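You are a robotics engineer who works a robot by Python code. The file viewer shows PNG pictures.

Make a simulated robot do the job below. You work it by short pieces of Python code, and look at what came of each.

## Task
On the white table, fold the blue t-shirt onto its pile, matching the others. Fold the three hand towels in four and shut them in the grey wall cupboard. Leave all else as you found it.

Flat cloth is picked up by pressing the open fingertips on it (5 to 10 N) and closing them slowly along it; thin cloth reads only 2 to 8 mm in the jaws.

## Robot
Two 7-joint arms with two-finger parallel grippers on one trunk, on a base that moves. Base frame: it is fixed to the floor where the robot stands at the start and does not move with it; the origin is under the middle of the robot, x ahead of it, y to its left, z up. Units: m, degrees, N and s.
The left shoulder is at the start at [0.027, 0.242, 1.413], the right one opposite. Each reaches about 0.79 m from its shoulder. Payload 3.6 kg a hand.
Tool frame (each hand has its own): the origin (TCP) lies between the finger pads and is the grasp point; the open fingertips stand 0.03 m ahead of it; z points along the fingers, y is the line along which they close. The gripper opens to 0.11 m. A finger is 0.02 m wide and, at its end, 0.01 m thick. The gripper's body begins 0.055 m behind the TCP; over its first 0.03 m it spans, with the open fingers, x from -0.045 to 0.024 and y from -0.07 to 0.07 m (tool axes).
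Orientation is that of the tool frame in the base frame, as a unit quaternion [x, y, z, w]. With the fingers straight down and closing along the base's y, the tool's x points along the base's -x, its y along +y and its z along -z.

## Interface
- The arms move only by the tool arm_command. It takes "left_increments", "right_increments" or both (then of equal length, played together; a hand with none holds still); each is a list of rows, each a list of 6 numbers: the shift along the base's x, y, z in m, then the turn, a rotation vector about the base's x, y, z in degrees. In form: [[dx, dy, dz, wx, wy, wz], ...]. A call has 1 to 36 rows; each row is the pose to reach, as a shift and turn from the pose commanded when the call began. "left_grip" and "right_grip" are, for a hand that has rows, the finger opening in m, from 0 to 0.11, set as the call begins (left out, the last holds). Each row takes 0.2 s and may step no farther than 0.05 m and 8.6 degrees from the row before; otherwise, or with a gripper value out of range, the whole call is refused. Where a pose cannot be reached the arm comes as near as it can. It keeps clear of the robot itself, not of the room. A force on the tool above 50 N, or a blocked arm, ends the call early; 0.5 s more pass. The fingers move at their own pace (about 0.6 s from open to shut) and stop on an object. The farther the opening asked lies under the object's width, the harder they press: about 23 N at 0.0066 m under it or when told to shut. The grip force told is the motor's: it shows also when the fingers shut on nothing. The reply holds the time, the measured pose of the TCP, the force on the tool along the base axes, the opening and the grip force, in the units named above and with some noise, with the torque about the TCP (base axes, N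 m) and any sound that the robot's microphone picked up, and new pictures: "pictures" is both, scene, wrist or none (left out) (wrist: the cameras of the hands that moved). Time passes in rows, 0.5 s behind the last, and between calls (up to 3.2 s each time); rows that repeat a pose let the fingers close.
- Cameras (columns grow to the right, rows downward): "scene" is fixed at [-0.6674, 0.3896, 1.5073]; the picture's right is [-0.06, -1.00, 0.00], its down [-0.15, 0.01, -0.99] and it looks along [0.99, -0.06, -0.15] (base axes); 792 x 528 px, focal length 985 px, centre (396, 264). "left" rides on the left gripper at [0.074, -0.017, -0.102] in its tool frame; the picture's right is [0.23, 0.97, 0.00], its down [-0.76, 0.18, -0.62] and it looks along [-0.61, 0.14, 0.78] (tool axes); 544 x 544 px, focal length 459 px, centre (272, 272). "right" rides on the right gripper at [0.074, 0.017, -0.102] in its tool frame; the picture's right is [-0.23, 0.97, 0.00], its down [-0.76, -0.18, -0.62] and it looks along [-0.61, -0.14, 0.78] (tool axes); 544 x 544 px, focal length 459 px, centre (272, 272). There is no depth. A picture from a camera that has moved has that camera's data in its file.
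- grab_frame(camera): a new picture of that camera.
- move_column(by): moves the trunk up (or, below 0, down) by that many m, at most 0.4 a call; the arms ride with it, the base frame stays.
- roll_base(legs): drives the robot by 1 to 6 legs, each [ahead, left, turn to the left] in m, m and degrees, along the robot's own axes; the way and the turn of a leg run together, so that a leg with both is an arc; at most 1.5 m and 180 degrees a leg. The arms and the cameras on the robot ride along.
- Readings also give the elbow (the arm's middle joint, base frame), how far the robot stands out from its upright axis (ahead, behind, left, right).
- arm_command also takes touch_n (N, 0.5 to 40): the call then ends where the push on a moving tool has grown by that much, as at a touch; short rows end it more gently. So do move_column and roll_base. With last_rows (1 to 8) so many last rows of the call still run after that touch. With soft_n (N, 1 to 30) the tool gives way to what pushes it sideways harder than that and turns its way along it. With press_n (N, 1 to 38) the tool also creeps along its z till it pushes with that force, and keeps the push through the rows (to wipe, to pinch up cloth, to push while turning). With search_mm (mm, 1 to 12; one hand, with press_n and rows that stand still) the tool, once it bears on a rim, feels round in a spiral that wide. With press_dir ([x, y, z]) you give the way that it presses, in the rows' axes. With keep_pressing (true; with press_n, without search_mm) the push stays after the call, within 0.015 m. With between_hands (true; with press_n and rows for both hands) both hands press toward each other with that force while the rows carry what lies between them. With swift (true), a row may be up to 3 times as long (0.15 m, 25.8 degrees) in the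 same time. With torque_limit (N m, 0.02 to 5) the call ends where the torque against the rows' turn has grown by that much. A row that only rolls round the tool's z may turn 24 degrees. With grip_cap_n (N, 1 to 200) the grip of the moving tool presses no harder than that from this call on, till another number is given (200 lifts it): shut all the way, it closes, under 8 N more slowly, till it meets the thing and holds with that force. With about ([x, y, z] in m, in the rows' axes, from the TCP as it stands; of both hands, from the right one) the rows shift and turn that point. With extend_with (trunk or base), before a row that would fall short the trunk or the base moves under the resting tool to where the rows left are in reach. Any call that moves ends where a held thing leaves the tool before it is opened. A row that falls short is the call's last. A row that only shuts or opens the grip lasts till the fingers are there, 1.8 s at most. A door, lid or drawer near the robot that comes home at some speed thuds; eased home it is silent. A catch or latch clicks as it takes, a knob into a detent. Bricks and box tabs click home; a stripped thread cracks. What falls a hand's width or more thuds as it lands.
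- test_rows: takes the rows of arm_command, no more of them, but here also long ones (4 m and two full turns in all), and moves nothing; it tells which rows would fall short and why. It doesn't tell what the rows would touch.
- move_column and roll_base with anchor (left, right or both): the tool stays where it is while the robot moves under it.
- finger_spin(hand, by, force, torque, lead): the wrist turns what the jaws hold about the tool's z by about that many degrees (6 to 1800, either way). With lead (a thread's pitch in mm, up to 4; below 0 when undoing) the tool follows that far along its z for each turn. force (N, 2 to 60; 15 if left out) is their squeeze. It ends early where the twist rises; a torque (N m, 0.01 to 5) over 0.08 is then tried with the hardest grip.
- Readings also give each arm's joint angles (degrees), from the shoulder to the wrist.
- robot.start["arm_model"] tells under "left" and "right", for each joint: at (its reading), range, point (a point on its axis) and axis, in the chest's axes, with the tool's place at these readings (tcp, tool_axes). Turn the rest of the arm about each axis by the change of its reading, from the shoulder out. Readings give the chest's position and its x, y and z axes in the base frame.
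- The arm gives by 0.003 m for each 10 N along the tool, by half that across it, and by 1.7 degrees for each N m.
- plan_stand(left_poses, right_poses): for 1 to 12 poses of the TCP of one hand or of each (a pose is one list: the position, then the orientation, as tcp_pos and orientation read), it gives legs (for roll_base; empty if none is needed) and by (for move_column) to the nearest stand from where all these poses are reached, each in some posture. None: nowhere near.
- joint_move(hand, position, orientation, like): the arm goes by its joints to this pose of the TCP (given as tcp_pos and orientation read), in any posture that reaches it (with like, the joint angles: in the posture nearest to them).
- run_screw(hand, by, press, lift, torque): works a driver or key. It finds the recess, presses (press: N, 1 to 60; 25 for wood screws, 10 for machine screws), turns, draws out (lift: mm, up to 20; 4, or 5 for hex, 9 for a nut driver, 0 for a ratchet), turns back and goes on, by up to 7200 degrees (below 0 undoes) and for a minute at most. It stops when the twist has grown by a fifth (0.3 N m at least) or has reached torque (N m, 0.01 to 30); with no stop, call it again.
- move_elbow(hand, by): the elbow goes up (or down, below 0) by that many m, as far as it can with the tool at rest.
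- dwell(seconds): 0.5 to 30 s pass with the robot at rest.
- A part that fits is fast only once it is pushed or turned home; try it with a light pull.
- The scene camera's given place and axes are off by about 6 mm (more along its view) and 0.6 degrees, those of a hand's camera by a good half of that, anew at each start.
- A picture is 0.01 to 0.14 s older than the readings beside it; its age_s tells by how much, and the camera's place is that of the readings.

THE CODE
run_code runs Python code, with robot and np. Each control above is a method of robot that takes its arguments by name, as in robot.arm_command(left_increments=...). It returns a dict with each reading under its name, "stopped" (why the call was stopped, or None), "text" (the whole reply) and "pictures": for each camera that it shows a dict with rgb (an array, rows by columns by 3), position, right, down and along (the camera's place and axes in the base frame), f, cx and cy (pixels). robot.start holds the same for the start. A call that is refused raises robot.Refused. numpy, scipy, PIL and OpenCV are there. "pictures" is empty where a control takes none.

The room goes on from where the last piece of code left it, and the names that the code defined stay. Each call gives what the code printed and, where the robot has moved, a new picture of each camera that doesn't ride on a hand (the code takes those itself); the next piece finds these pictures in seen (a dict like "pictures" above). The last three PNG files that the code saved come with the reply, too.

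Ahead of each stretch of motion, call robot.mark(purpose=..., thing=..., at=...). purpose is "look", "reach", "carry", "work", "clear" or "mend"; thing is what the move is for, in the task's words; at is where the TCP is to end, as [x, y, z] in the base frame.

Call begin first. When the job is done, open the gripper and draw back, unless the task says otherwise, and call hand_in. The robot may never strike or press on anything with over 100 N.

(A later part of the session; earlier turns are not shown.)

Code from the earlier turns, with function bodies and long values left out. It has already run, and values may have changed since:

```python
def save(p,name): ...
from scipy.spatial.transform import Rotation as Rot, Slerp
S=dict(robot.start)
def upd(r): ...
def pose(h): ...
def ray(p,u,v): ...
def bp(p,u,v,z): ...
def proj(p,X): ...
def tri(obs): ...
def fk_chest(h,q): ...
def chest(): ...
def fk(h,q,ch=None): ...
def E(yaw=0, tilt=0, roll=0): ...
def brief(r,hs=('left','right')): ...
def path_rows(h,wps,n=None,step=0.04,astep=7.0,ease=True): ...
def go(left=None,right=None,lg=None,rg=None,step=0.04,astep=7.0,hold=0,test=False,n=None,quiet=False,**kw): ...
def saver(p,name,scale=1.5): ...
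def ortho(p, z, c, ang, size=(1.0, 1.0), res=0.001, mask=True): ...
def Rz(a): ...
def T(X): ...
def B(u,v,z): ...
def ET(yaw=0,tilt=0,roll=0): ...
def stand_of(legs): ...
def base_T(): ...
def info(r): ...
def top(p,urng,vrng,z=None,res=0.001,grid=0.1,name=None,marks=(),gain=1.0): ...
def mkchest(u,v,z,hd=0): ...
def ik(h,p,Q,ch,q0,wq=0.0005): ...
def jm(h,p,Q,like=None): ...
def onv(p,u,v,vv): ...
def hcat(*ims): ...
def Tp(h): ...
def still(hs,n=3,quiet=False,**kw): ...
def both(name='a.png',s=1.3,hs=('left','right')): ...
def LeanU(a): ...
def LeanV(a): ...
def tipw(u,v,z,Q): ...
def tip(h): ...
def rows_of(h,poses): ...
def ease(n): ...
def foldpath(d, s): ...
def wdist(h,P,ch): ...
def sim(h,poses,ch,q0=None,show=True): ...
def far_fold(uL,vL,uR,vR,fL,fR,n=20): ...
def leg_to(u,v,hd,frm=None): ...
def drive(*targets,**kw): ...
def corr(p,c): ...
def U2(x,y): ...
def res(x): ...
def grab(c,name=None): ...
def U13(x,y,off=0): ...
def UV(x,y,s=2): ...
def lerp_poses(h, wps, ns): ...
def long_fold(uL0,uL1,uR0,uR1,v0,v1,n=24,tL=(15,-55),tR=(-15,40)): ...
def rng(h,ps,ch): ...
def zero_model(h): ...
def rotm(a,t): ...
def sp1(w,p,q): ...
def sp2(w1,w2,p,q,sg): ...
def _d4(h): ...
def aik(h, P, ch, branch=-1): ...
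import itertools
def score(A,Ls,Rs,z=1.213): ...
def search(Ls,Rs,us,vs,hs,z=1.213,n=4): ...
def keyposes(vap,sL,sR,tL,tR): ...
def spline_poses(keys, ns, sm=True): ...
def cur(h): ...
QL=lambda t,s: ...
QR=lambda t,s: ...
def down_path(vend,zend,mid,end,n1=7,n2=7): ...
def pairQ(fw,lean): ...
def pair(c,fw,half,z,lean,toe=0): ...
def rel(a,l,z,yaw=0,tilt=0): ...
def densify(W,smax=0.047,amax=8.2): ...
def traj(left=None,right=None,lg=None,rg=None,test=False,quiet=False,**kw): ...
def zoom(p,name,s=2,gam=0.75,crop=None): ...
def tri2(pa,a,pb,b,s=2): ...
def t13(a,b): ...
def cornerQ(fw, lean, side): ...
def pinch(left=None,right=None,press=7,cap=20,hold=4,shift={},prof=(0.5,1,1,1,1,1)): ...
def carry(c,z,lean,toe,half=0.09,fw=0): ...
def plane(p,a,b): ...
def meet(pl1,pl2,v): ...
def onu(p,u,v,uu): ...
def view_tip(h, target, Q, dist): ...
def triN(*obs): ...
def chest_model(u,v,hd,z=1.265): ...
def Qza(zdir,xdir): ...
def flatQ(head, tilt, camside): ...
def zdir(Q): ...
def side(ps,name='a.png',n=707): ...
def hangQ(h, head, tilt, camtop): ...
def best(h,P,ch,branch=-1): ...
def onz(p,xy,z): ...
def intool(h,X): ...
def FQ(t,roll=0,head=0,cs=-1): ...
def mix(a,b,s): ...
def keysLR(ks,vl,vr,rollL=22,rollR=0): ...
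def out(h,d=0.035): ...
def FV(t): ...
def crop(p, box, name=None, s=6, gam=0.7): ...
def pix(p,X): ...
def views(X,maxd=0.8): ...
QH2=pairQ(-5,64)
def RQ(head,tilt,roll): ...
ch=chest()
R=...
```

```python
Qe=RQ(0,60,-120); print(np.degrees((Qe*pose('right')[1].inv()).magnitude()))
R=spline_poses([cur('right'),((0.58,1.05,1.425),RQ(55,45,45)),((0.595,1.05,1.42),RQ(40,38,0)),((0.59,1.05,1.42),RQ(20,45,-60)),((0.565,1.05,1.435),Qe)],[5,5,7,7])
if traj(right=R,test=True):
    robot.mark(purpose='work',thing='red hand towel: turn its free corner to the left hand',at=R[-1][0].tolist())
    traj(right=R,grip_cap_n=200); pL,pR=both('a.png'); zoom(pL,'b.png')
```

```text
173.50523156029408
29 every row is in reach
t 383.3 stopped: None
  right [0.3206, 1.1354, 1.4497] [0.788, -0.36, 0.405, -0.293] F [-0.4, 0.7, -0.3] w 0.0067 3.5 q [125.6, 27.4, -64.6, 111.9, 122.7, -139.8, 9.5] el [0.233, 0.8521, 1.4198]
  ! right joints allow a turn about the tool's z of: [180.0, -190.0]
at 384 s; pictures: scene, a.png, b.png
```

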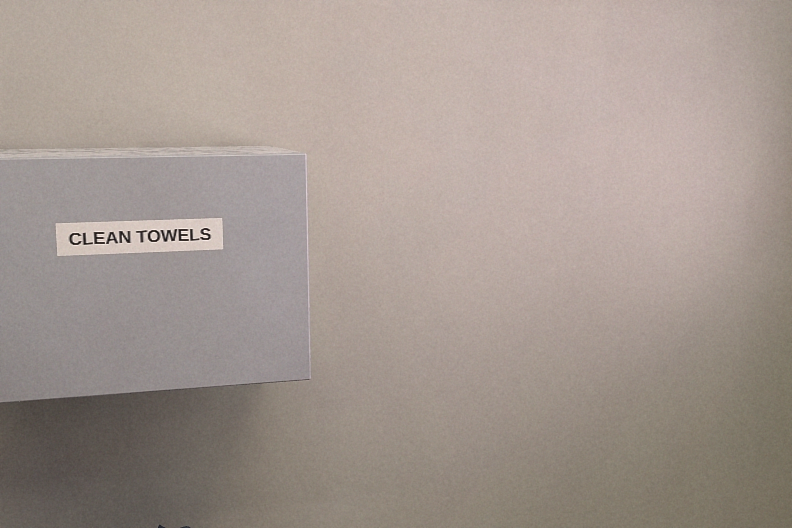

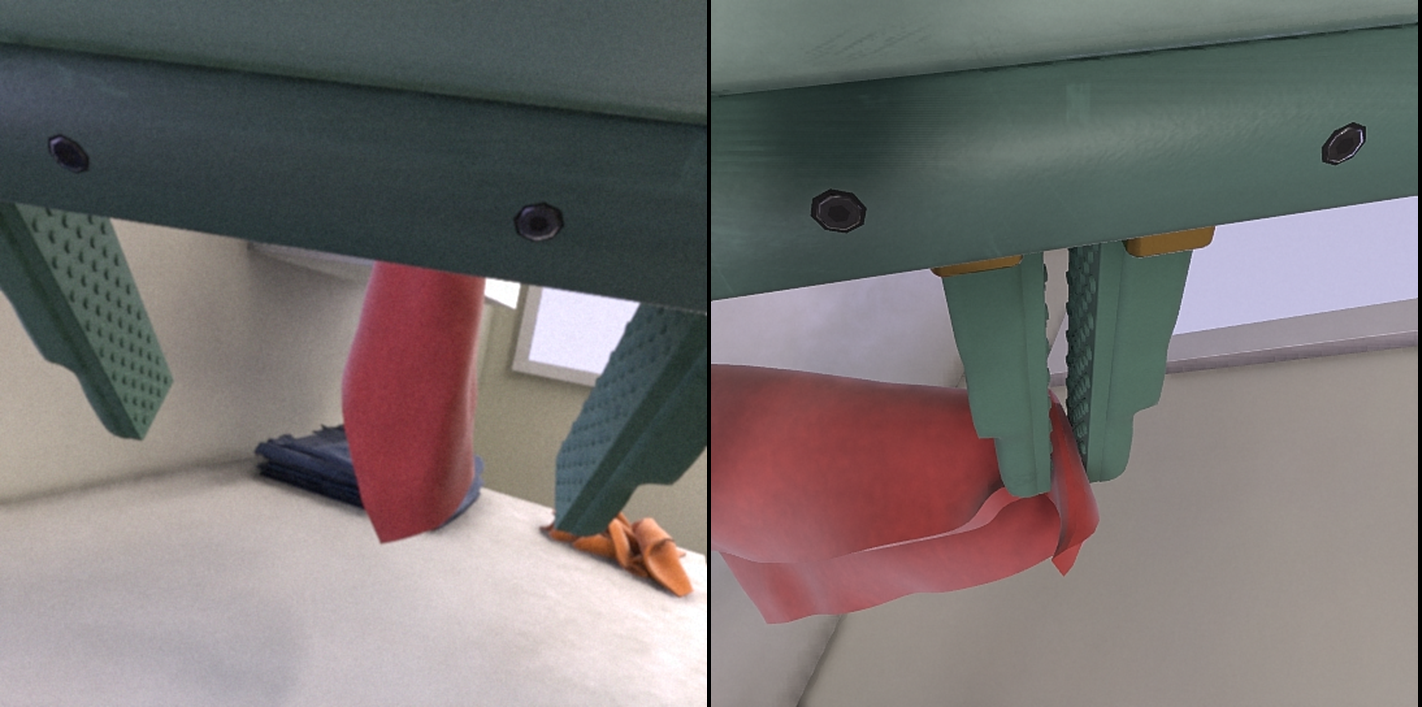

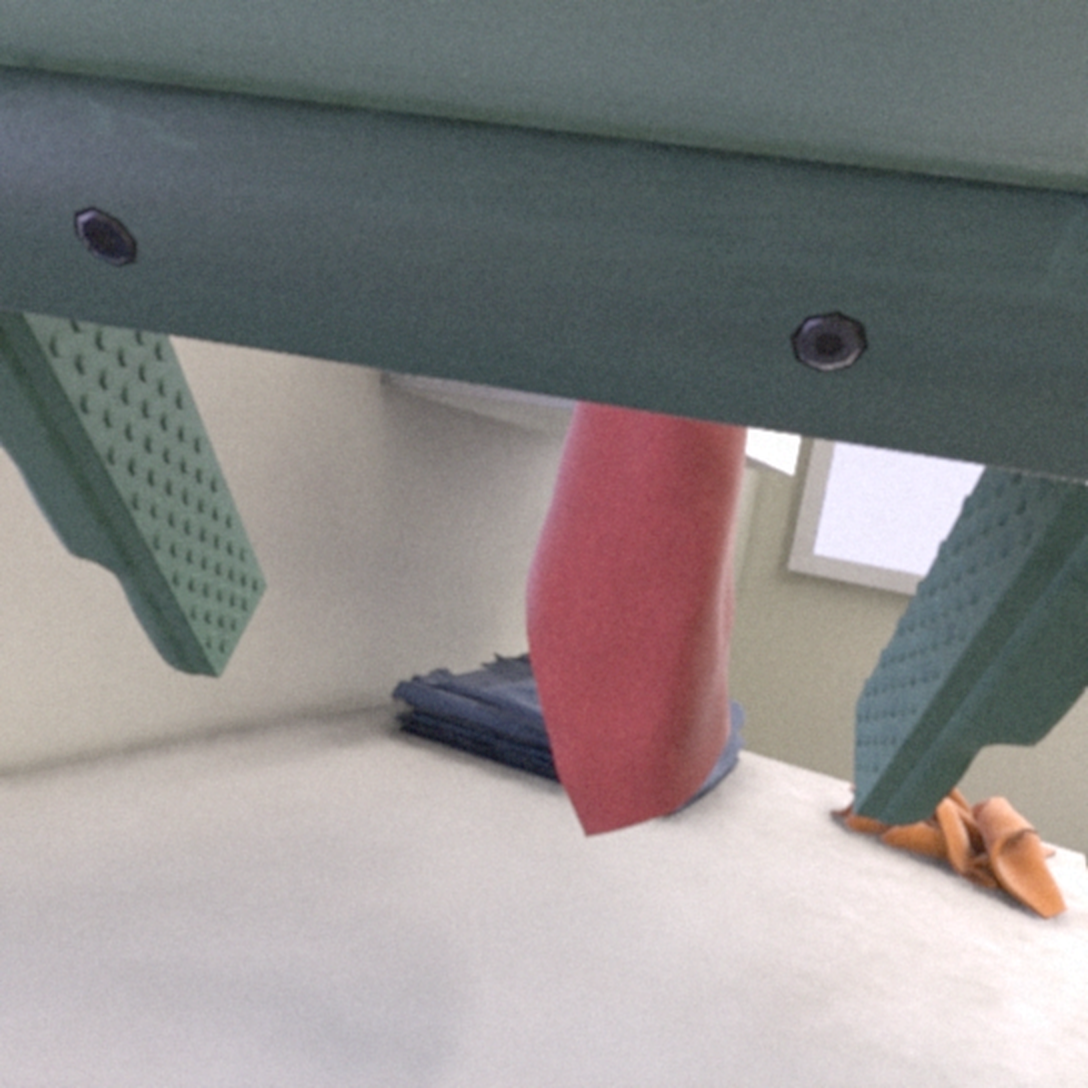

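```python
def onsph(p,uv,c,r):
    o=T(p['position']); d=T(ray(p,*uv)); d/=np.linalg.norm(d); b=d@(o-c); q=b*b-((o-c)@(o-c)-r*r)
    return [o+d*(-b+s*np.sqrt(q)) for s in(-1,1)] if q>0 else None
c=tip('right'); print(c,T(pR['position']))
for r in (0.28,0.45): print(r,onsph(pR,U13(768,623,711),c,r))
for r in (0.53,0.55,0.57): print('bottom',r,onsph(pL,UV(587,834),c,r))
print('bottom on v',[onv(pL,*UV(587,834),v) for v in (1.03,1.06,1.09,1.12)])
print('left bulge',[onv(pL,*UV(527,600),v) for v in (1.03,1.06,1.09)])
print('right bulge',[onv(pL,*UV(728,735),v) for v in (1.03,1.06,1.09)])
zoom(pR,'a.png')
```

```text
[0.565 1.05  1.435] [0.465 0.98  1.517]
0.28 [array([0.388, 0.966, 1.636]), array([0.68 , 1.021, 1.181])]
0.45 [array([0.295, 0.948, 1.781]), array([0.774, 1.038, 1.036])]
bottom 0.53 [array([0.46 , 1.344, 1.007]), array([0.556, 1.114, 0.909])]
bottom 0.55 [array([0.437, 1.4  , 1.031]), array([0.58 , 1.058, 0.885])]
bottom 0.57 [array([0.419, 1.443, 1.049]), array([0.597, 1.015, 0.867])]
bottom on v [array([0.591, 1.03 , 0.873]), array([0.579, 1.06 , 0.886]), array([0.566, 1.09 , 0.898]), array([0.554, 1.12 , 0.911])]
left bulge [array([0.657, 1.03 , 1.003]), array([0.641, 1.06 , 1.008]), array([0.624, 1.09 , 1.013])]
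right bulge [array([0.518, 1.03 , 0.955]), array([0.51 , 1.06 , 0.963]), array([0.502, 1.09 , 0.971])]
at 384 s; pictures: a.png
```

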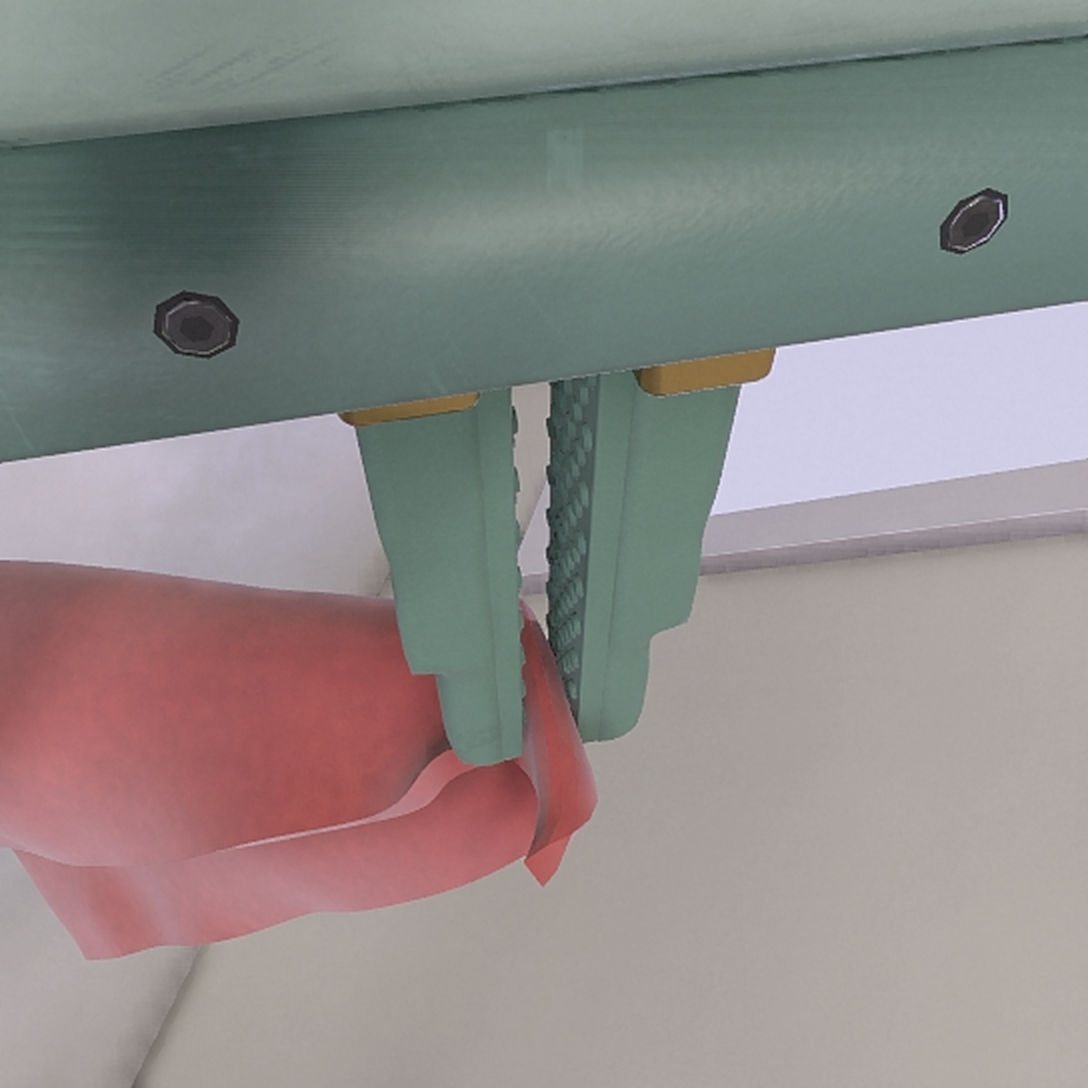

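```python
ch=chest()
for hd,t,r in ((45,62,90),(35,62,90),(30,55,80),(25,45,75),(20,45,65),(30,40,85)):
    Q=RQ(hd,t,r); m,q,el=best('right',tipw(0.62,1.07,1.435,Q),ch); x=T(Q.apply([-1,0,0]))
    print(hd,t,r,round(m),np.round(q),'-x heading',round(np.degrees(np.arctan2(x[1],x[0]))),round(np.degrees((Q*pose('right')[1].inv()).magnitude())))
```

```text
45 62 90 41 [128.  44. -80. 100. 118. -68. 131.] -x heading -45 174
35 62 90 27 [141.  42. -95. 104. 112. -63. 145.] -x heading -55 168
30 55 80 30 [139.  38. -90.  98. 118. -78. 142.] -x heading -54 177
25 45 75 30 [140.  30. -90.  88. 129. -92. 141.] -x heading -54 179
20 45 65 32 [137.  29. -85.  88. 127. -99. 140.] -x heading -52 172
30 40 85 27 [140.  28. -90.  82. 137. -96. 143.] -x heading -56 175
at 384 s; pictures: none, as the robot has not moved
```

```python
R=spline_poses([cur('right'),((0.595,1.055,1.43),RQ(20,45,-60)),((0.61,1.06,1.425),RQ(35,40,0))],[6,6])
if traj(right=R,test=True):
    robot.mark(purpose='mend',thing='red hand towel: turn its free corner to the left hand',at=tipw(0.62,1.07,1.44,RQ(30,58,88))[0].tolist())
    traj(right=R,rg=0.0,grip_cap_n=200,quiet=True); print(S['right_width'],S['right_finger_force'])
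    R=spline_poses([cur('right'),((0.62,1.07,1.44),RQ(30,58,88))],[12])
    L=spline_poses([cur('left'),((0.47,1.30,1.02),ET(-50,52))],[12])
    if traj(L,R,test=True):
        traj(L,R); pL,pR=both('a.png'); zoom(pL,'b.png')
```

```text
24 every row is in reach
0.0064 3.1
13 left hand would fall short: row 11, 12, 13 (row 11: joint 4 at its end (1 is at the shoulder); short by 0.005 m and 1.0 degrees; the last pose is in reach with the trunk moved by 0.05 m; with extend_with the robot looks for a place from which the rows are in reach)
at 392 s; pictures: scene
```

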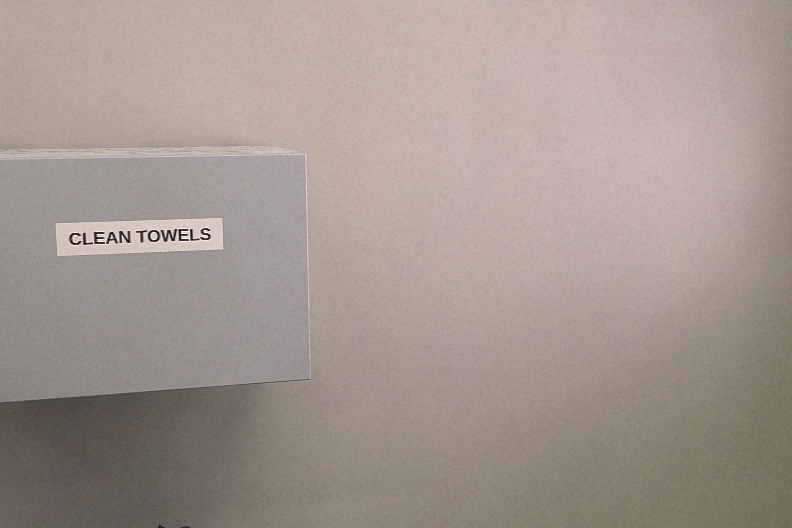

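```python
R=spline_poses([cur('right'),((0.62,1.07,1.44),RQ(30,58,88))],[12])
L=spline_poses([cur('left'),((0.515,1.29,1.02),ET(-52,52))],[12])
if traj(L,R,test=True):
    traj(L,R); pL,pR=both('a.png'); zoom(pL,'b.png')
```

```text
13 every row is in reach
t 398.9 stopped: None
  left [0.232, 1.382, 1.0391] [0.311, 0.843, -0.156, 0.41] F [0.5, 1.4, -1.4] w 0.1001 0.0 q [29.0, 62.0, -40.3, 136.0, 70.8, -55.6, 23.9] el [-0.0941, 1.6738, 1.1231]
  right [0.3769, 1.1546, 1.4561] [0.345, 0.802, 0.44, 0.209] F [-0.7, 0.7, -0.4] w 0.0067 3.8 q [130.3, 38.3, -78.3, 100.9, 112.0, -83.6, 154.0] el [0.212, 0.796, 1.419]
  ! left joints allow a turn about the tool's z of: [210.0, -150.0]
  ! right joints allow a turn about the tool's z of: [20.0, -340.0]
at 399 s; pictures: scene, a.png, b.png
```

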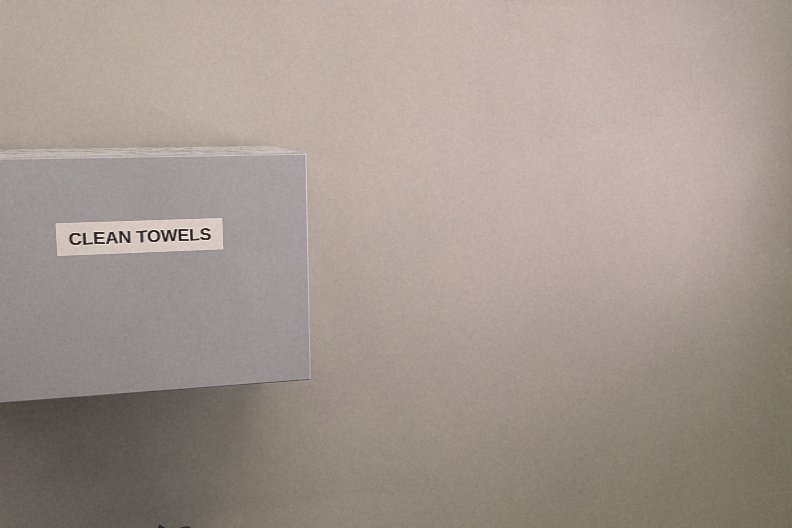

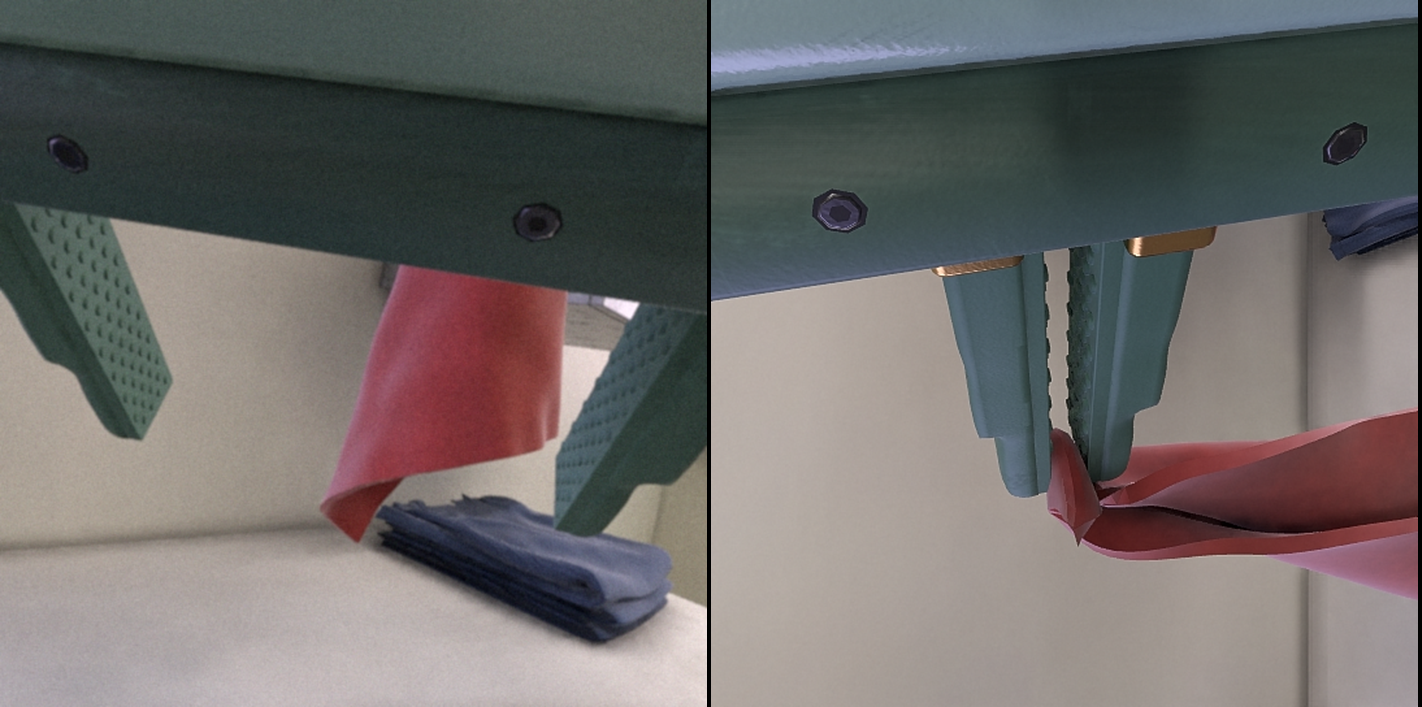

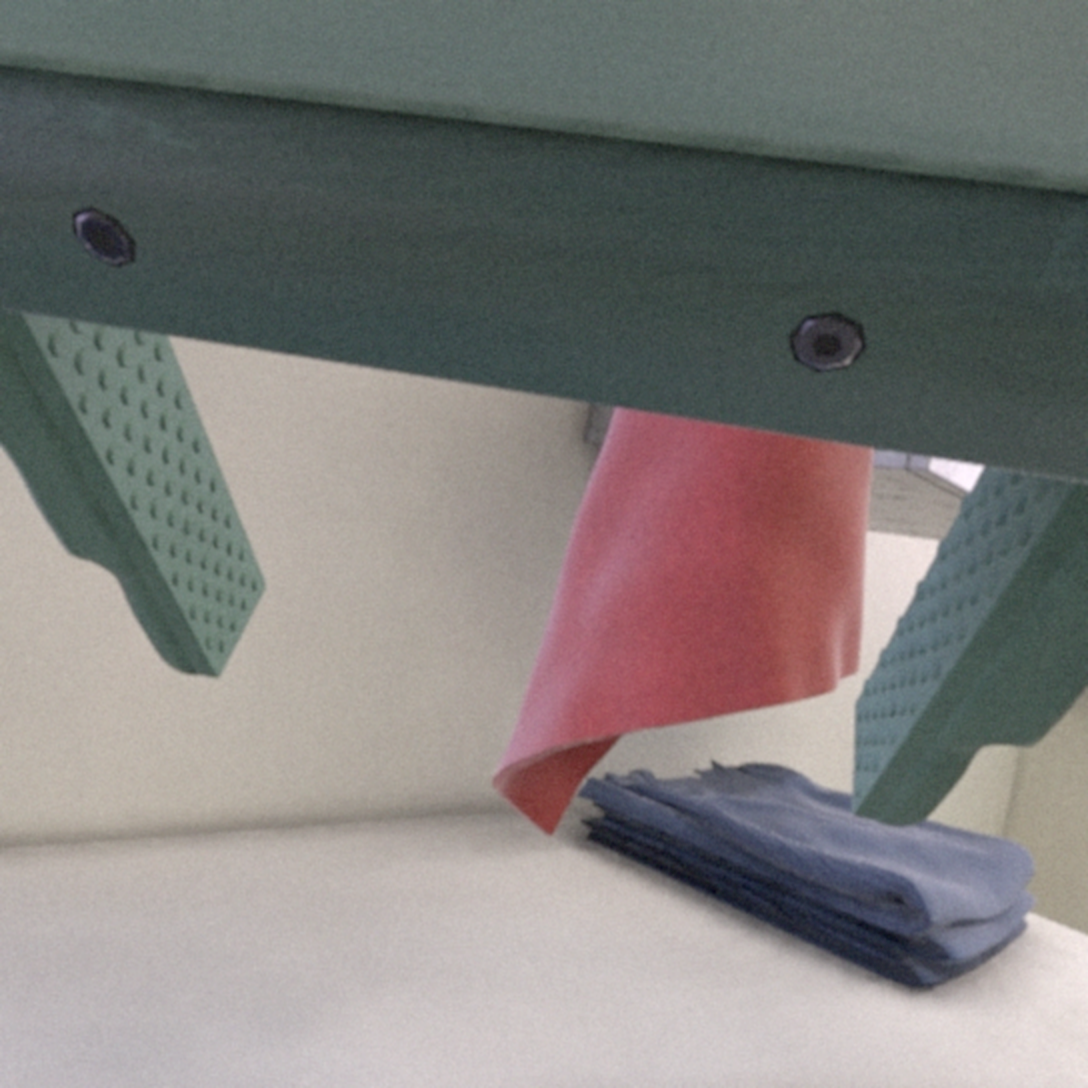

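```python
pLa=pL
c=tip('right'); print(c)
for r in (0.44,0.45,0.46): print(r,onsph(pL,UV(858,673),c,r))
for v in (1.0,1.03,1.06,1.09): print(onv(pL,*UV(858,673),v),onv(pL,*UV(495,780),v+0.05))
for A in ((0.0,1.15,0),(0.0,1.08,0),(-0.02,1.08,-10),(0.0,1.0,0)):
    ch=chest_model(*A,1.265)
    o=[best('right',pose('right'),ch),best('left',tipw(0.49,1.06,1.01,ET(0,72)),ch),best('left',tipw(0.59,1.06,1.0,ET(5,78)),ch)]
    print(A,[(round(m),np.round(q).astype(int).tolist()) for m,q,e in o])
```

```text
[0.62 1.07 1.44]
0.44 [array([0.518, 1.176, 1.026]), array([0.611, 0.987, 1.008])]
0.45 [array([0.502, 1.208, 1.028]), array([0.627, 0.955, 1.005])]
0.46 [array([0.489, 1.234, 1.031]), array([0.64 , 0.929, 1.003])]
[0.605 1.    1.009] [0.773 1.05  0.909]
[0.59  1.03  1.012] [0.741 1.08  0.921]
[0.575 1.06  1.015] [0.71  1.11  0.933]
[0.56  1.09  1.018] [0.678 1.14  0.945]
(0.0, 1.15, 0) [(39, [131, 29, -90, 77, 114, -70, 133]), (21, [56, -2, -90, 96, 21, -122, 129]), (15, [61, -8, -90, 70, 10, -101, 127])]
(0.0, 1.08, 0) [(35, [134, 19, -95, 72, 113, -66, 137]), (33, [56, 10, -90, 110, 21, -122, 129]), (28, [61, 5, -90, 85, 11, -104, 127])]
(-0.02, 1.08, -10) [(23, [129, 0, -90, 49, 120, -64, 121]), (41, [44, 18, -75, 115, 11, -120, 119]), (39, [59, 16, -85, 92, 12, -109, 129])]
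(0.0, 1.0, 0) [(29, [131, 6, -90, 61, 109, -69, 141]), (48, [51, 25, -85, 121, 14, -114, 121]), (42, [61, 19, -90, 98, 9, -101, 127])]
at 399 s; pictures: none, as the robot has not moved
```

```python
robot.mark(purpose='reach',thing='red hand towel, second corner',at=B(0.56,1.04,1.02).tolist())
drive((0.0,1.08,0),anchor='right')
pLb=grab('left')
L=spline_poses([cur('left'),((0.47,1.06,1.025),ET(-3,60))],[9])
if traj(left=L,test=True):
    traj(left=L); pL,pR=both('a.png'); zoom(pL,'b.png'); zoom(pLb,'c.png')
```

```text
t 402.7 stopped: None
  left [0.1504, 1.2916, 1.0389] [0.311, 0.843, -0.156, 0.41] F [0.5, 1.2, -1.5] w 0.1001 0.1 q [28.9, 62.1, -40.3, 136.0, 70.8, -55.5, 23.8] el [-0.1762, 1.583, 1.123]
  right [0.3792, 1.1552, 1.4557] [0.347, 0.801, 0.441, 0.208] F [-0.8, 0.7, 0.0] w 0.0067 3.6 q [124.4, 18.7, -78.8, 73.0, 104.6, -78.0, 142.3] el [0.163, 0.8117, 1.4168]
base (array([0.003, 1.08 ]), 0.0) stands out [0.63, 0.32, 0.58, 0.38]
10 every row is in reach
t 405.6 stopped: None
  left [0.225, 1.128, 1.0401] [-0.064, 0.864, 0.037, 0.499] F [-0.8, 0.7, -1.1] w 0.1001 0.1 q [26.4, -0.4, -57.1, 118.2, 6.8, -112.8, 83.1] el [-0.0749, 1.3041, 0.978]
  ! left joints allow a turn about the tool's z of: [350.0, -30.0]
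at 406 s; pictures: scene, a.png, b.png, c.png
```

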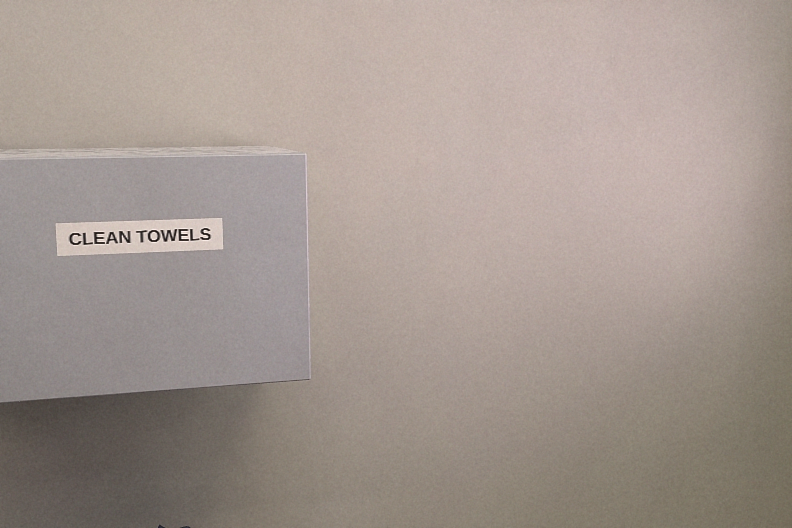

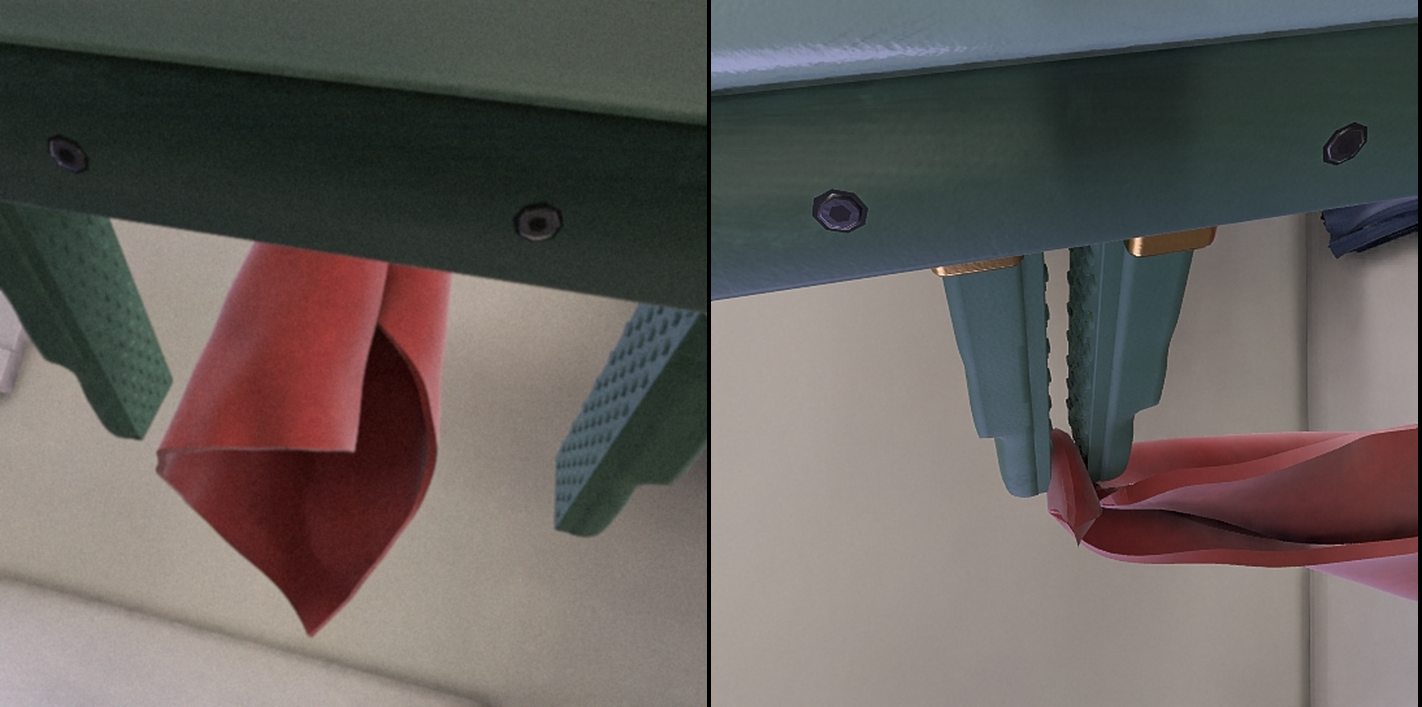

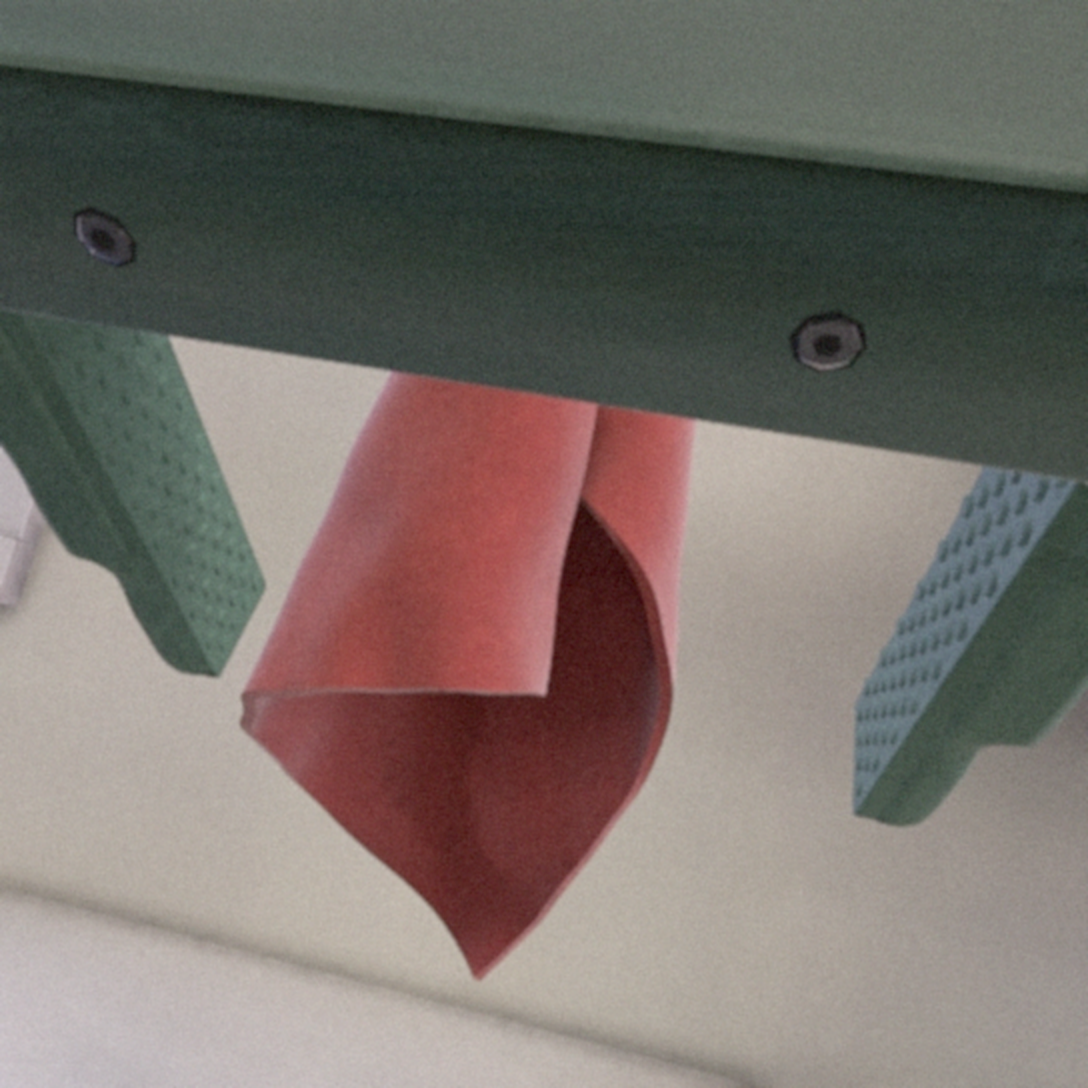

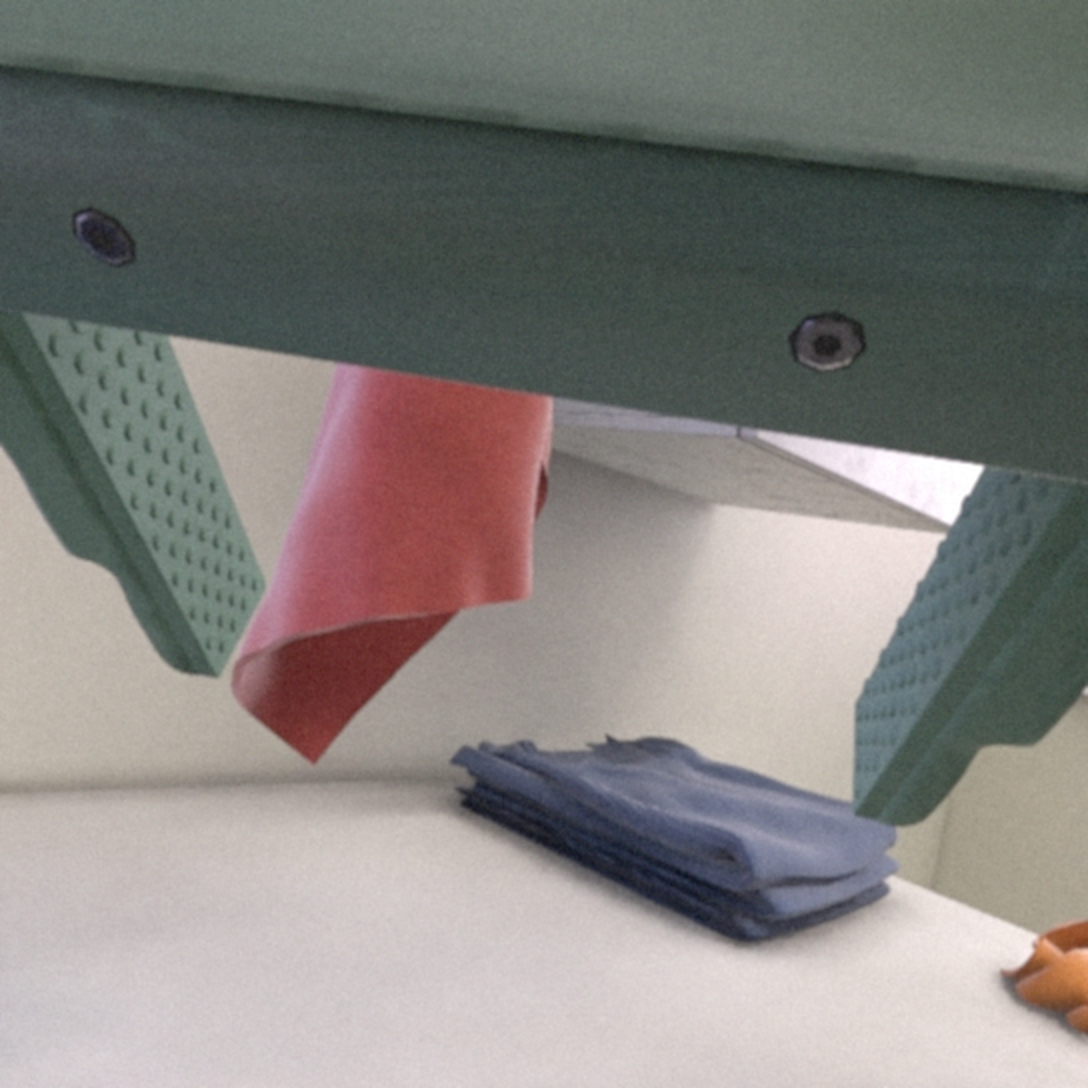

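```python
pLc=pL
print('R3',triN((pLb,(530,597)),(pLc,(546,694))))
print('R4',triN((pLb,(315,763)),(pLc,(479,978))))
print('left fold',triN((pLb,(234,680)),(pLc,(243,712))))
def epi(pa,xya,pb,curve):
    # point of polyline `curve` in pb that best matches xya in pa
    c=np.array(curve,float); pts=np.concatenate([np.linspace(c[i],c[i+1],30) for i in range(len(c)-1)])
    r=[triN((pa,xya),(pb,tuple(q))) for q in pts]; i=int(np.argmin([np.abs(e).sum() for X,e in r])); return np.round(r[i][0],3),np.round(pts[i]),r[i][1]
curve=[(546,694),(470,692),(400,690),(330,690),(270,694),(245,695)]
for xy in ((500,601),(460,608),(400,614),(340,626),(290,641)): print(xy,epi(pLb,xy,pLc,curve))
print(tip('right'),T(pLc['position']))
```

```text
R3 (array([0.583, 1.065, 1.02 ]), [[-0.3, 1.4], [0.6, -2.1]])
R4 (array([0.698, 1.077, 0.91 ]), [[0.1, -4.8], [-1.4, 6.3]])
left fold (array([0.62 , 1.166, 0.985]), [[-3.5, 15.1], [7.0, -15.9]])
(500, 601) (array([0.572, 1.09 , 1.017]), array([448., 691.]), [[-0.0, 0.0], [0.0, -0.0]])
(460, 608) (array([0.569, 1.111, 1.014]), array([369., 690.]), [[-0.0, 0.0], [0.0, -0.1]])
(400, 614) (array([0.574, 1.133, 1.009]), array([297., 692.]), [[-0.0, 0.0], [0.0, -0.0]])
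(340, 626) (array([0.583, 1.15 , 1.003]), array([246., 695.]), [[-0.3, 2.0], [0.8, -2.3]])
(290, 641) (array([0.601, 1.158, 0.998]), array([245., 695.]), [[-1.5, 7.3], [3.1, -8.1]])
[0.622 1.07  1.44 ] [0.321 1.049 1.029]
at 406 s; pictures: none, as the robot has not moved
```

```python
res=[]
Pr=pose('right')
for A in itertools.product((-0.02,0.05,0.10),(0.75,0.85,0.95,1.05),(-10,0,10,20,30)):
    ch=chest_model(*A,1.265); mr,qr,er=best('right',Pr,ch)
    if mr<5: continue
    for hd in (70,85,100):
        ms=[best('left',tipw(0.578-d*np.cos(np.radians(hd)),1.088-d*np.sin(np.radians(hd)),1.03,ET(hd,t)),ch) for d,t in((0.0,72),(0.07,70))]
        res.append((round(min(mr,ms[0][0],ms[1][0])),hd,A,round(mr),np.round(qr).astype(int).tolist(),np.round(ms[0][1]).astype(int).tolist(),np.round(ms[0][2],2).tolist()))
for hd in (70,85,100):
    for r in sorted([r for r in res if r[1]==hd],reverse=True)[:4]: print(r)
```

```text
(11, 70, (0.05, 0.95, -10), 11, [135, -12, -90, 51, 115, -65, 140], [103, 0, -135, 82, 142, -151, -140], [0.45, 1.1, 1.29])
(9, 70, (0.05, 0.85, 10), 16, [141, -7, -105, 55, 116, -68, 155], [44, -10, -45, 72, 4, -146, 138], [0.28, 1.06, 1.04])
(8, 70, (0.1, 0.85, 10), 14, [156, -8, -120, 67, 130, -56, 158], [101, -5, -130, 86, 127, -151, -146], [0.42, 1.1, 1.28])
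(8, 70, (0.1, 0.85, 0), 8, [138, -15, -90, 53, 110, -74, 158], [25, -8, -30, 97, -21, -141, 120], [0.28, 1.03, 0.98])
(8, 85, (0.1, 0.85, 0), 8, [138, -15, -90, 53, 110, -74, 158], [103, 1, -135, 83, 149, -156, -132], [0.46, 1.08, 1.29])
(8, 85, (0.1, 0.75, 20), 8, [145, -15, -115, 48, 125, -71, 163], [94, -6, -125, 67, 117, -149, -161], [0.37, 1.05, 1.24])
(2, 85, (0.05, 0.75, 20), 6, [130, -17, -90, 30, 102, -81, 154], [66, -12, -65, 43, 38, -147, 159], [0.3, 1.0, 1.13])
(0, 85, (0.1, 0.85, 10), 14, [156, -8, -120, 67, 130, -56, 158], [100, -12, -135, 69, 141, -150, -148], [0.42, 1.06, 1.27])
(-8, 100, (0.1, 0.85, 0), 8, [138, -15, -90, 53, 110, -74, 158], [103, -6, -145, 66, 161, -149, -141], [0.46, 1.04, 1.28])
(-18, 100, (0.1, 0.75, 20), 8, [145, -15, -115, 48, 125, -71, 163], [88, -15, -125, 40, 127, -156, -162], [0.38, 1.0, 1.21])
(-24, 100, (0.1, 0.85, 10), 14, [156, -8, -120, 67, 130, -56, 158], [95, -18, -140, 47, 159, -160, -144], [0.42, 1.03, 1.24])
(-61, 100, (0.1, 0.75, 30), 7, [159, -10, -140, 64, 140, -58, 162], [69, -27, -65, 26, 48, -156, 174], [0.32, 0.96, 1.16])
at 406 s; pictures: none, as the robot has not moved
```

```python
sh=[(479,978),(455,935),(420,892),(375,853),(330,815),(285,768),(243,722)]
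lo=[(479,978),(520,937),(560,890),(600,840),(640,788),(662,740),(672,690)]
for xy in ((295,745),(270,722),(245,698)): print('short',epi(pLb,xy,pLc,sh))
for xy in ((335,735),(360,705),(400,665),(450,620)): print('long',epi(pLb,xy,pLc,lo))
```

```text
short (array([0.689, 1.095, 0.927]), array([441., 917.]), [[0.0, -0.1], [-0.0, 0.1]])
short (array([0.686, 1.112, 0.939]), array([403., 877.]), [[0.0, -0.0], [0.0, 0.0]])
short (array([0.676, 1.132, 0.953]), array([355., 836.]), [[0.0, -0.1], [-0.0, 0.1]])
long (array([0.709, 1.062, 0.925]), array([528., 927.]), [[0.0, -0.2], [-0.0, 0.3]])
long (array([0.706, 1.053, 0.942]), array([559., 892.]), [[0.0, -0.0], [0.0, 0.0]])
long (array([0.694, 1.041, 0.966]), array([599., 842.]), [[-0.0, 0.1], [0.1, -0.2]])
long (array([0.675, 1.029, 0.994]), array([643., 781.]), [[-0.0, 0.1], [0.1, -0.2]])
at 406 s; pictures: none, as the robot has not moved
```

```python
R=spline_poses([cur('right'),((0.62,1.07,1.435),RQ(30,45,10)),((0.62,1.07,1.435),RQ(27,48,-75))],[9,9])
L=spline_poses([cur('left'),((0.46,1.20,1.03),ET(-35,56)),((0.54,1.31,1.03),ET(-70,55))],[9,9])
if traj(L,R,test=True):
    robot.mark(purpose='mend',thing='red hand towel: turn its free corner to the left hand',at=R[-1][0].tolist())
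    traj(L,R); pL,pR=both('a.png'); zoom(pL,'b.png')
```

```text
36 every row is in reach
t 413.7 stopped: None
  left [0.2587, 1.4122, 1.0465] [0.435, 0.772, -0.227, 0.404] F [1.0, 0.8, -1.0] w 0.1001 0.0 q [46.8, 54.2, -39.5, 89.9, 128.3, -73.2, -36.7] el [-0.11, 1.5711, 1.1309]
  right [0.3786, 1.1575, 1.4552] [0.764, -0.5, 0.128, -0.388] F [-0.6, 0.6, -0.1] w 0.0041 23.1 q [119.2, 9.1, -63.2, 60.4, 106.4, -102.4, -17.4] el [0.1691, 0.864, 1.404]
  ! left joints allow a turn about the tool's z of: [150.0, -240.0]
  ! right joints allow a turn about the tool's z of: [220.0, -150.0]
at 414 s; pictures: scene, a.png, b.png
```

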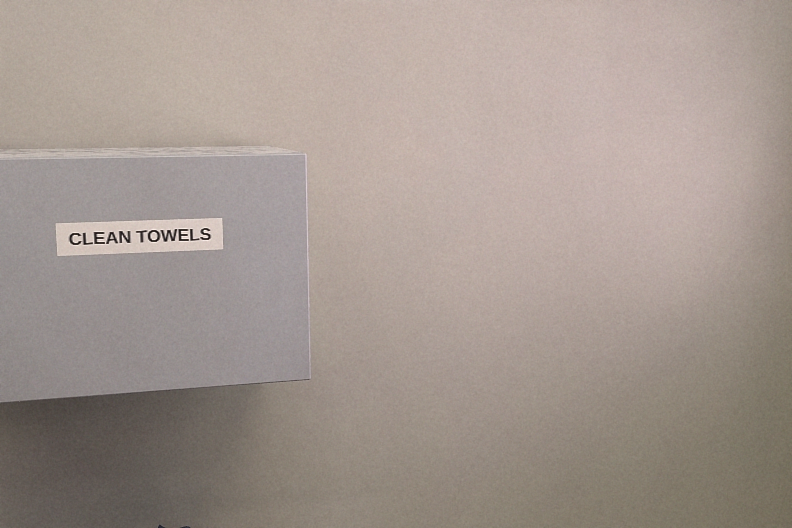

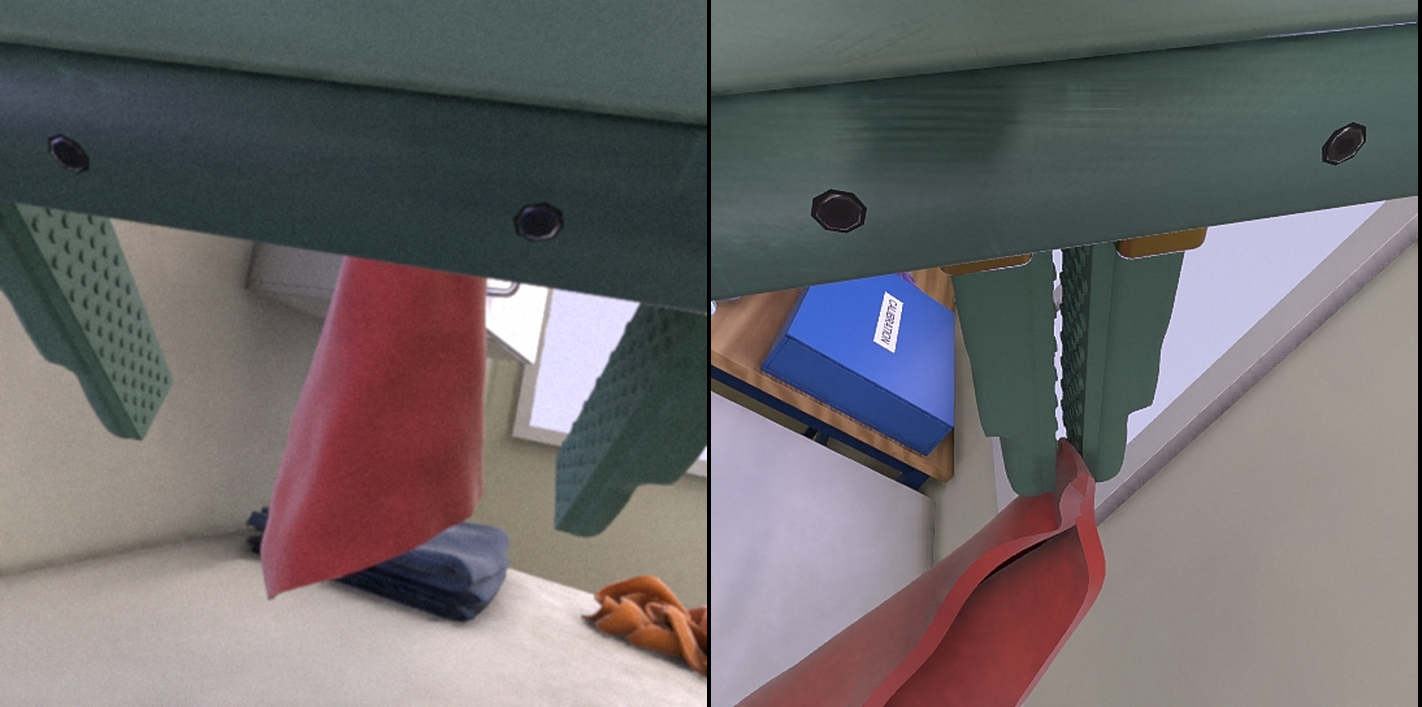

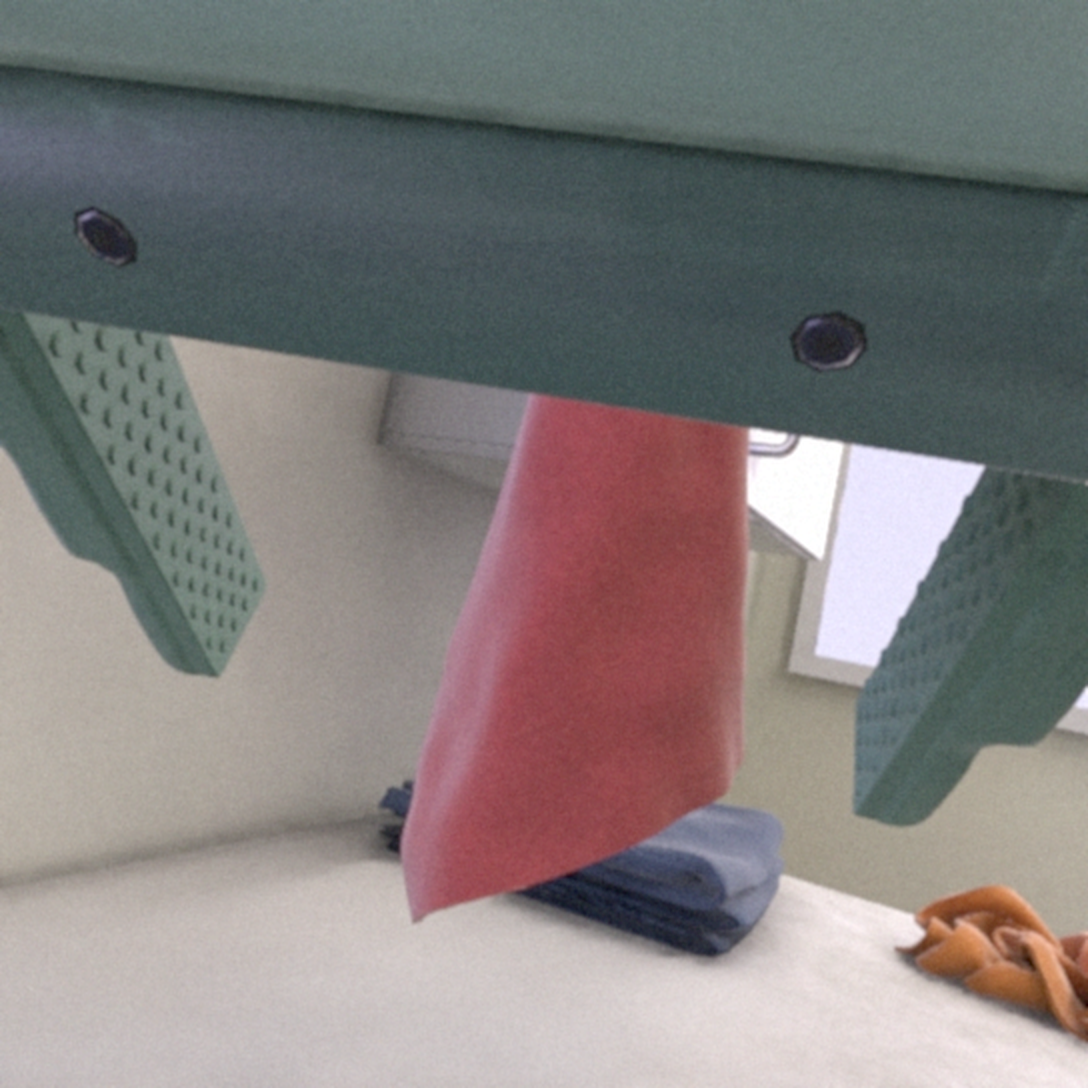

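```python
R=spline_poses([cur('right'),((0.62,1.07,1.435),RQ(27,48,-190))],[14])
if traj(right=R,test=True):
    traj(right=R); pL,pR=both('a.png'); zoom(pL,'b.png')
```

```text
28 every row is in reach
t 420.6 stopped: None
  right [0.3787, 1.1578, 1.4552] [0.834, 0.371, 0.395, -0.1] F [-0.7, 0.8, 0.3] w 0.0041 22.9 q [115.0, 6.4, -53.6, 60.4, 100.8, -109.5, -130.2] el [0.1748, 0.877, 1.3869]
  ! right joints allow a turn about the tool's z of: [310.0, -40.0]
at 421 s; pictures: scene, a.png, b.png
```

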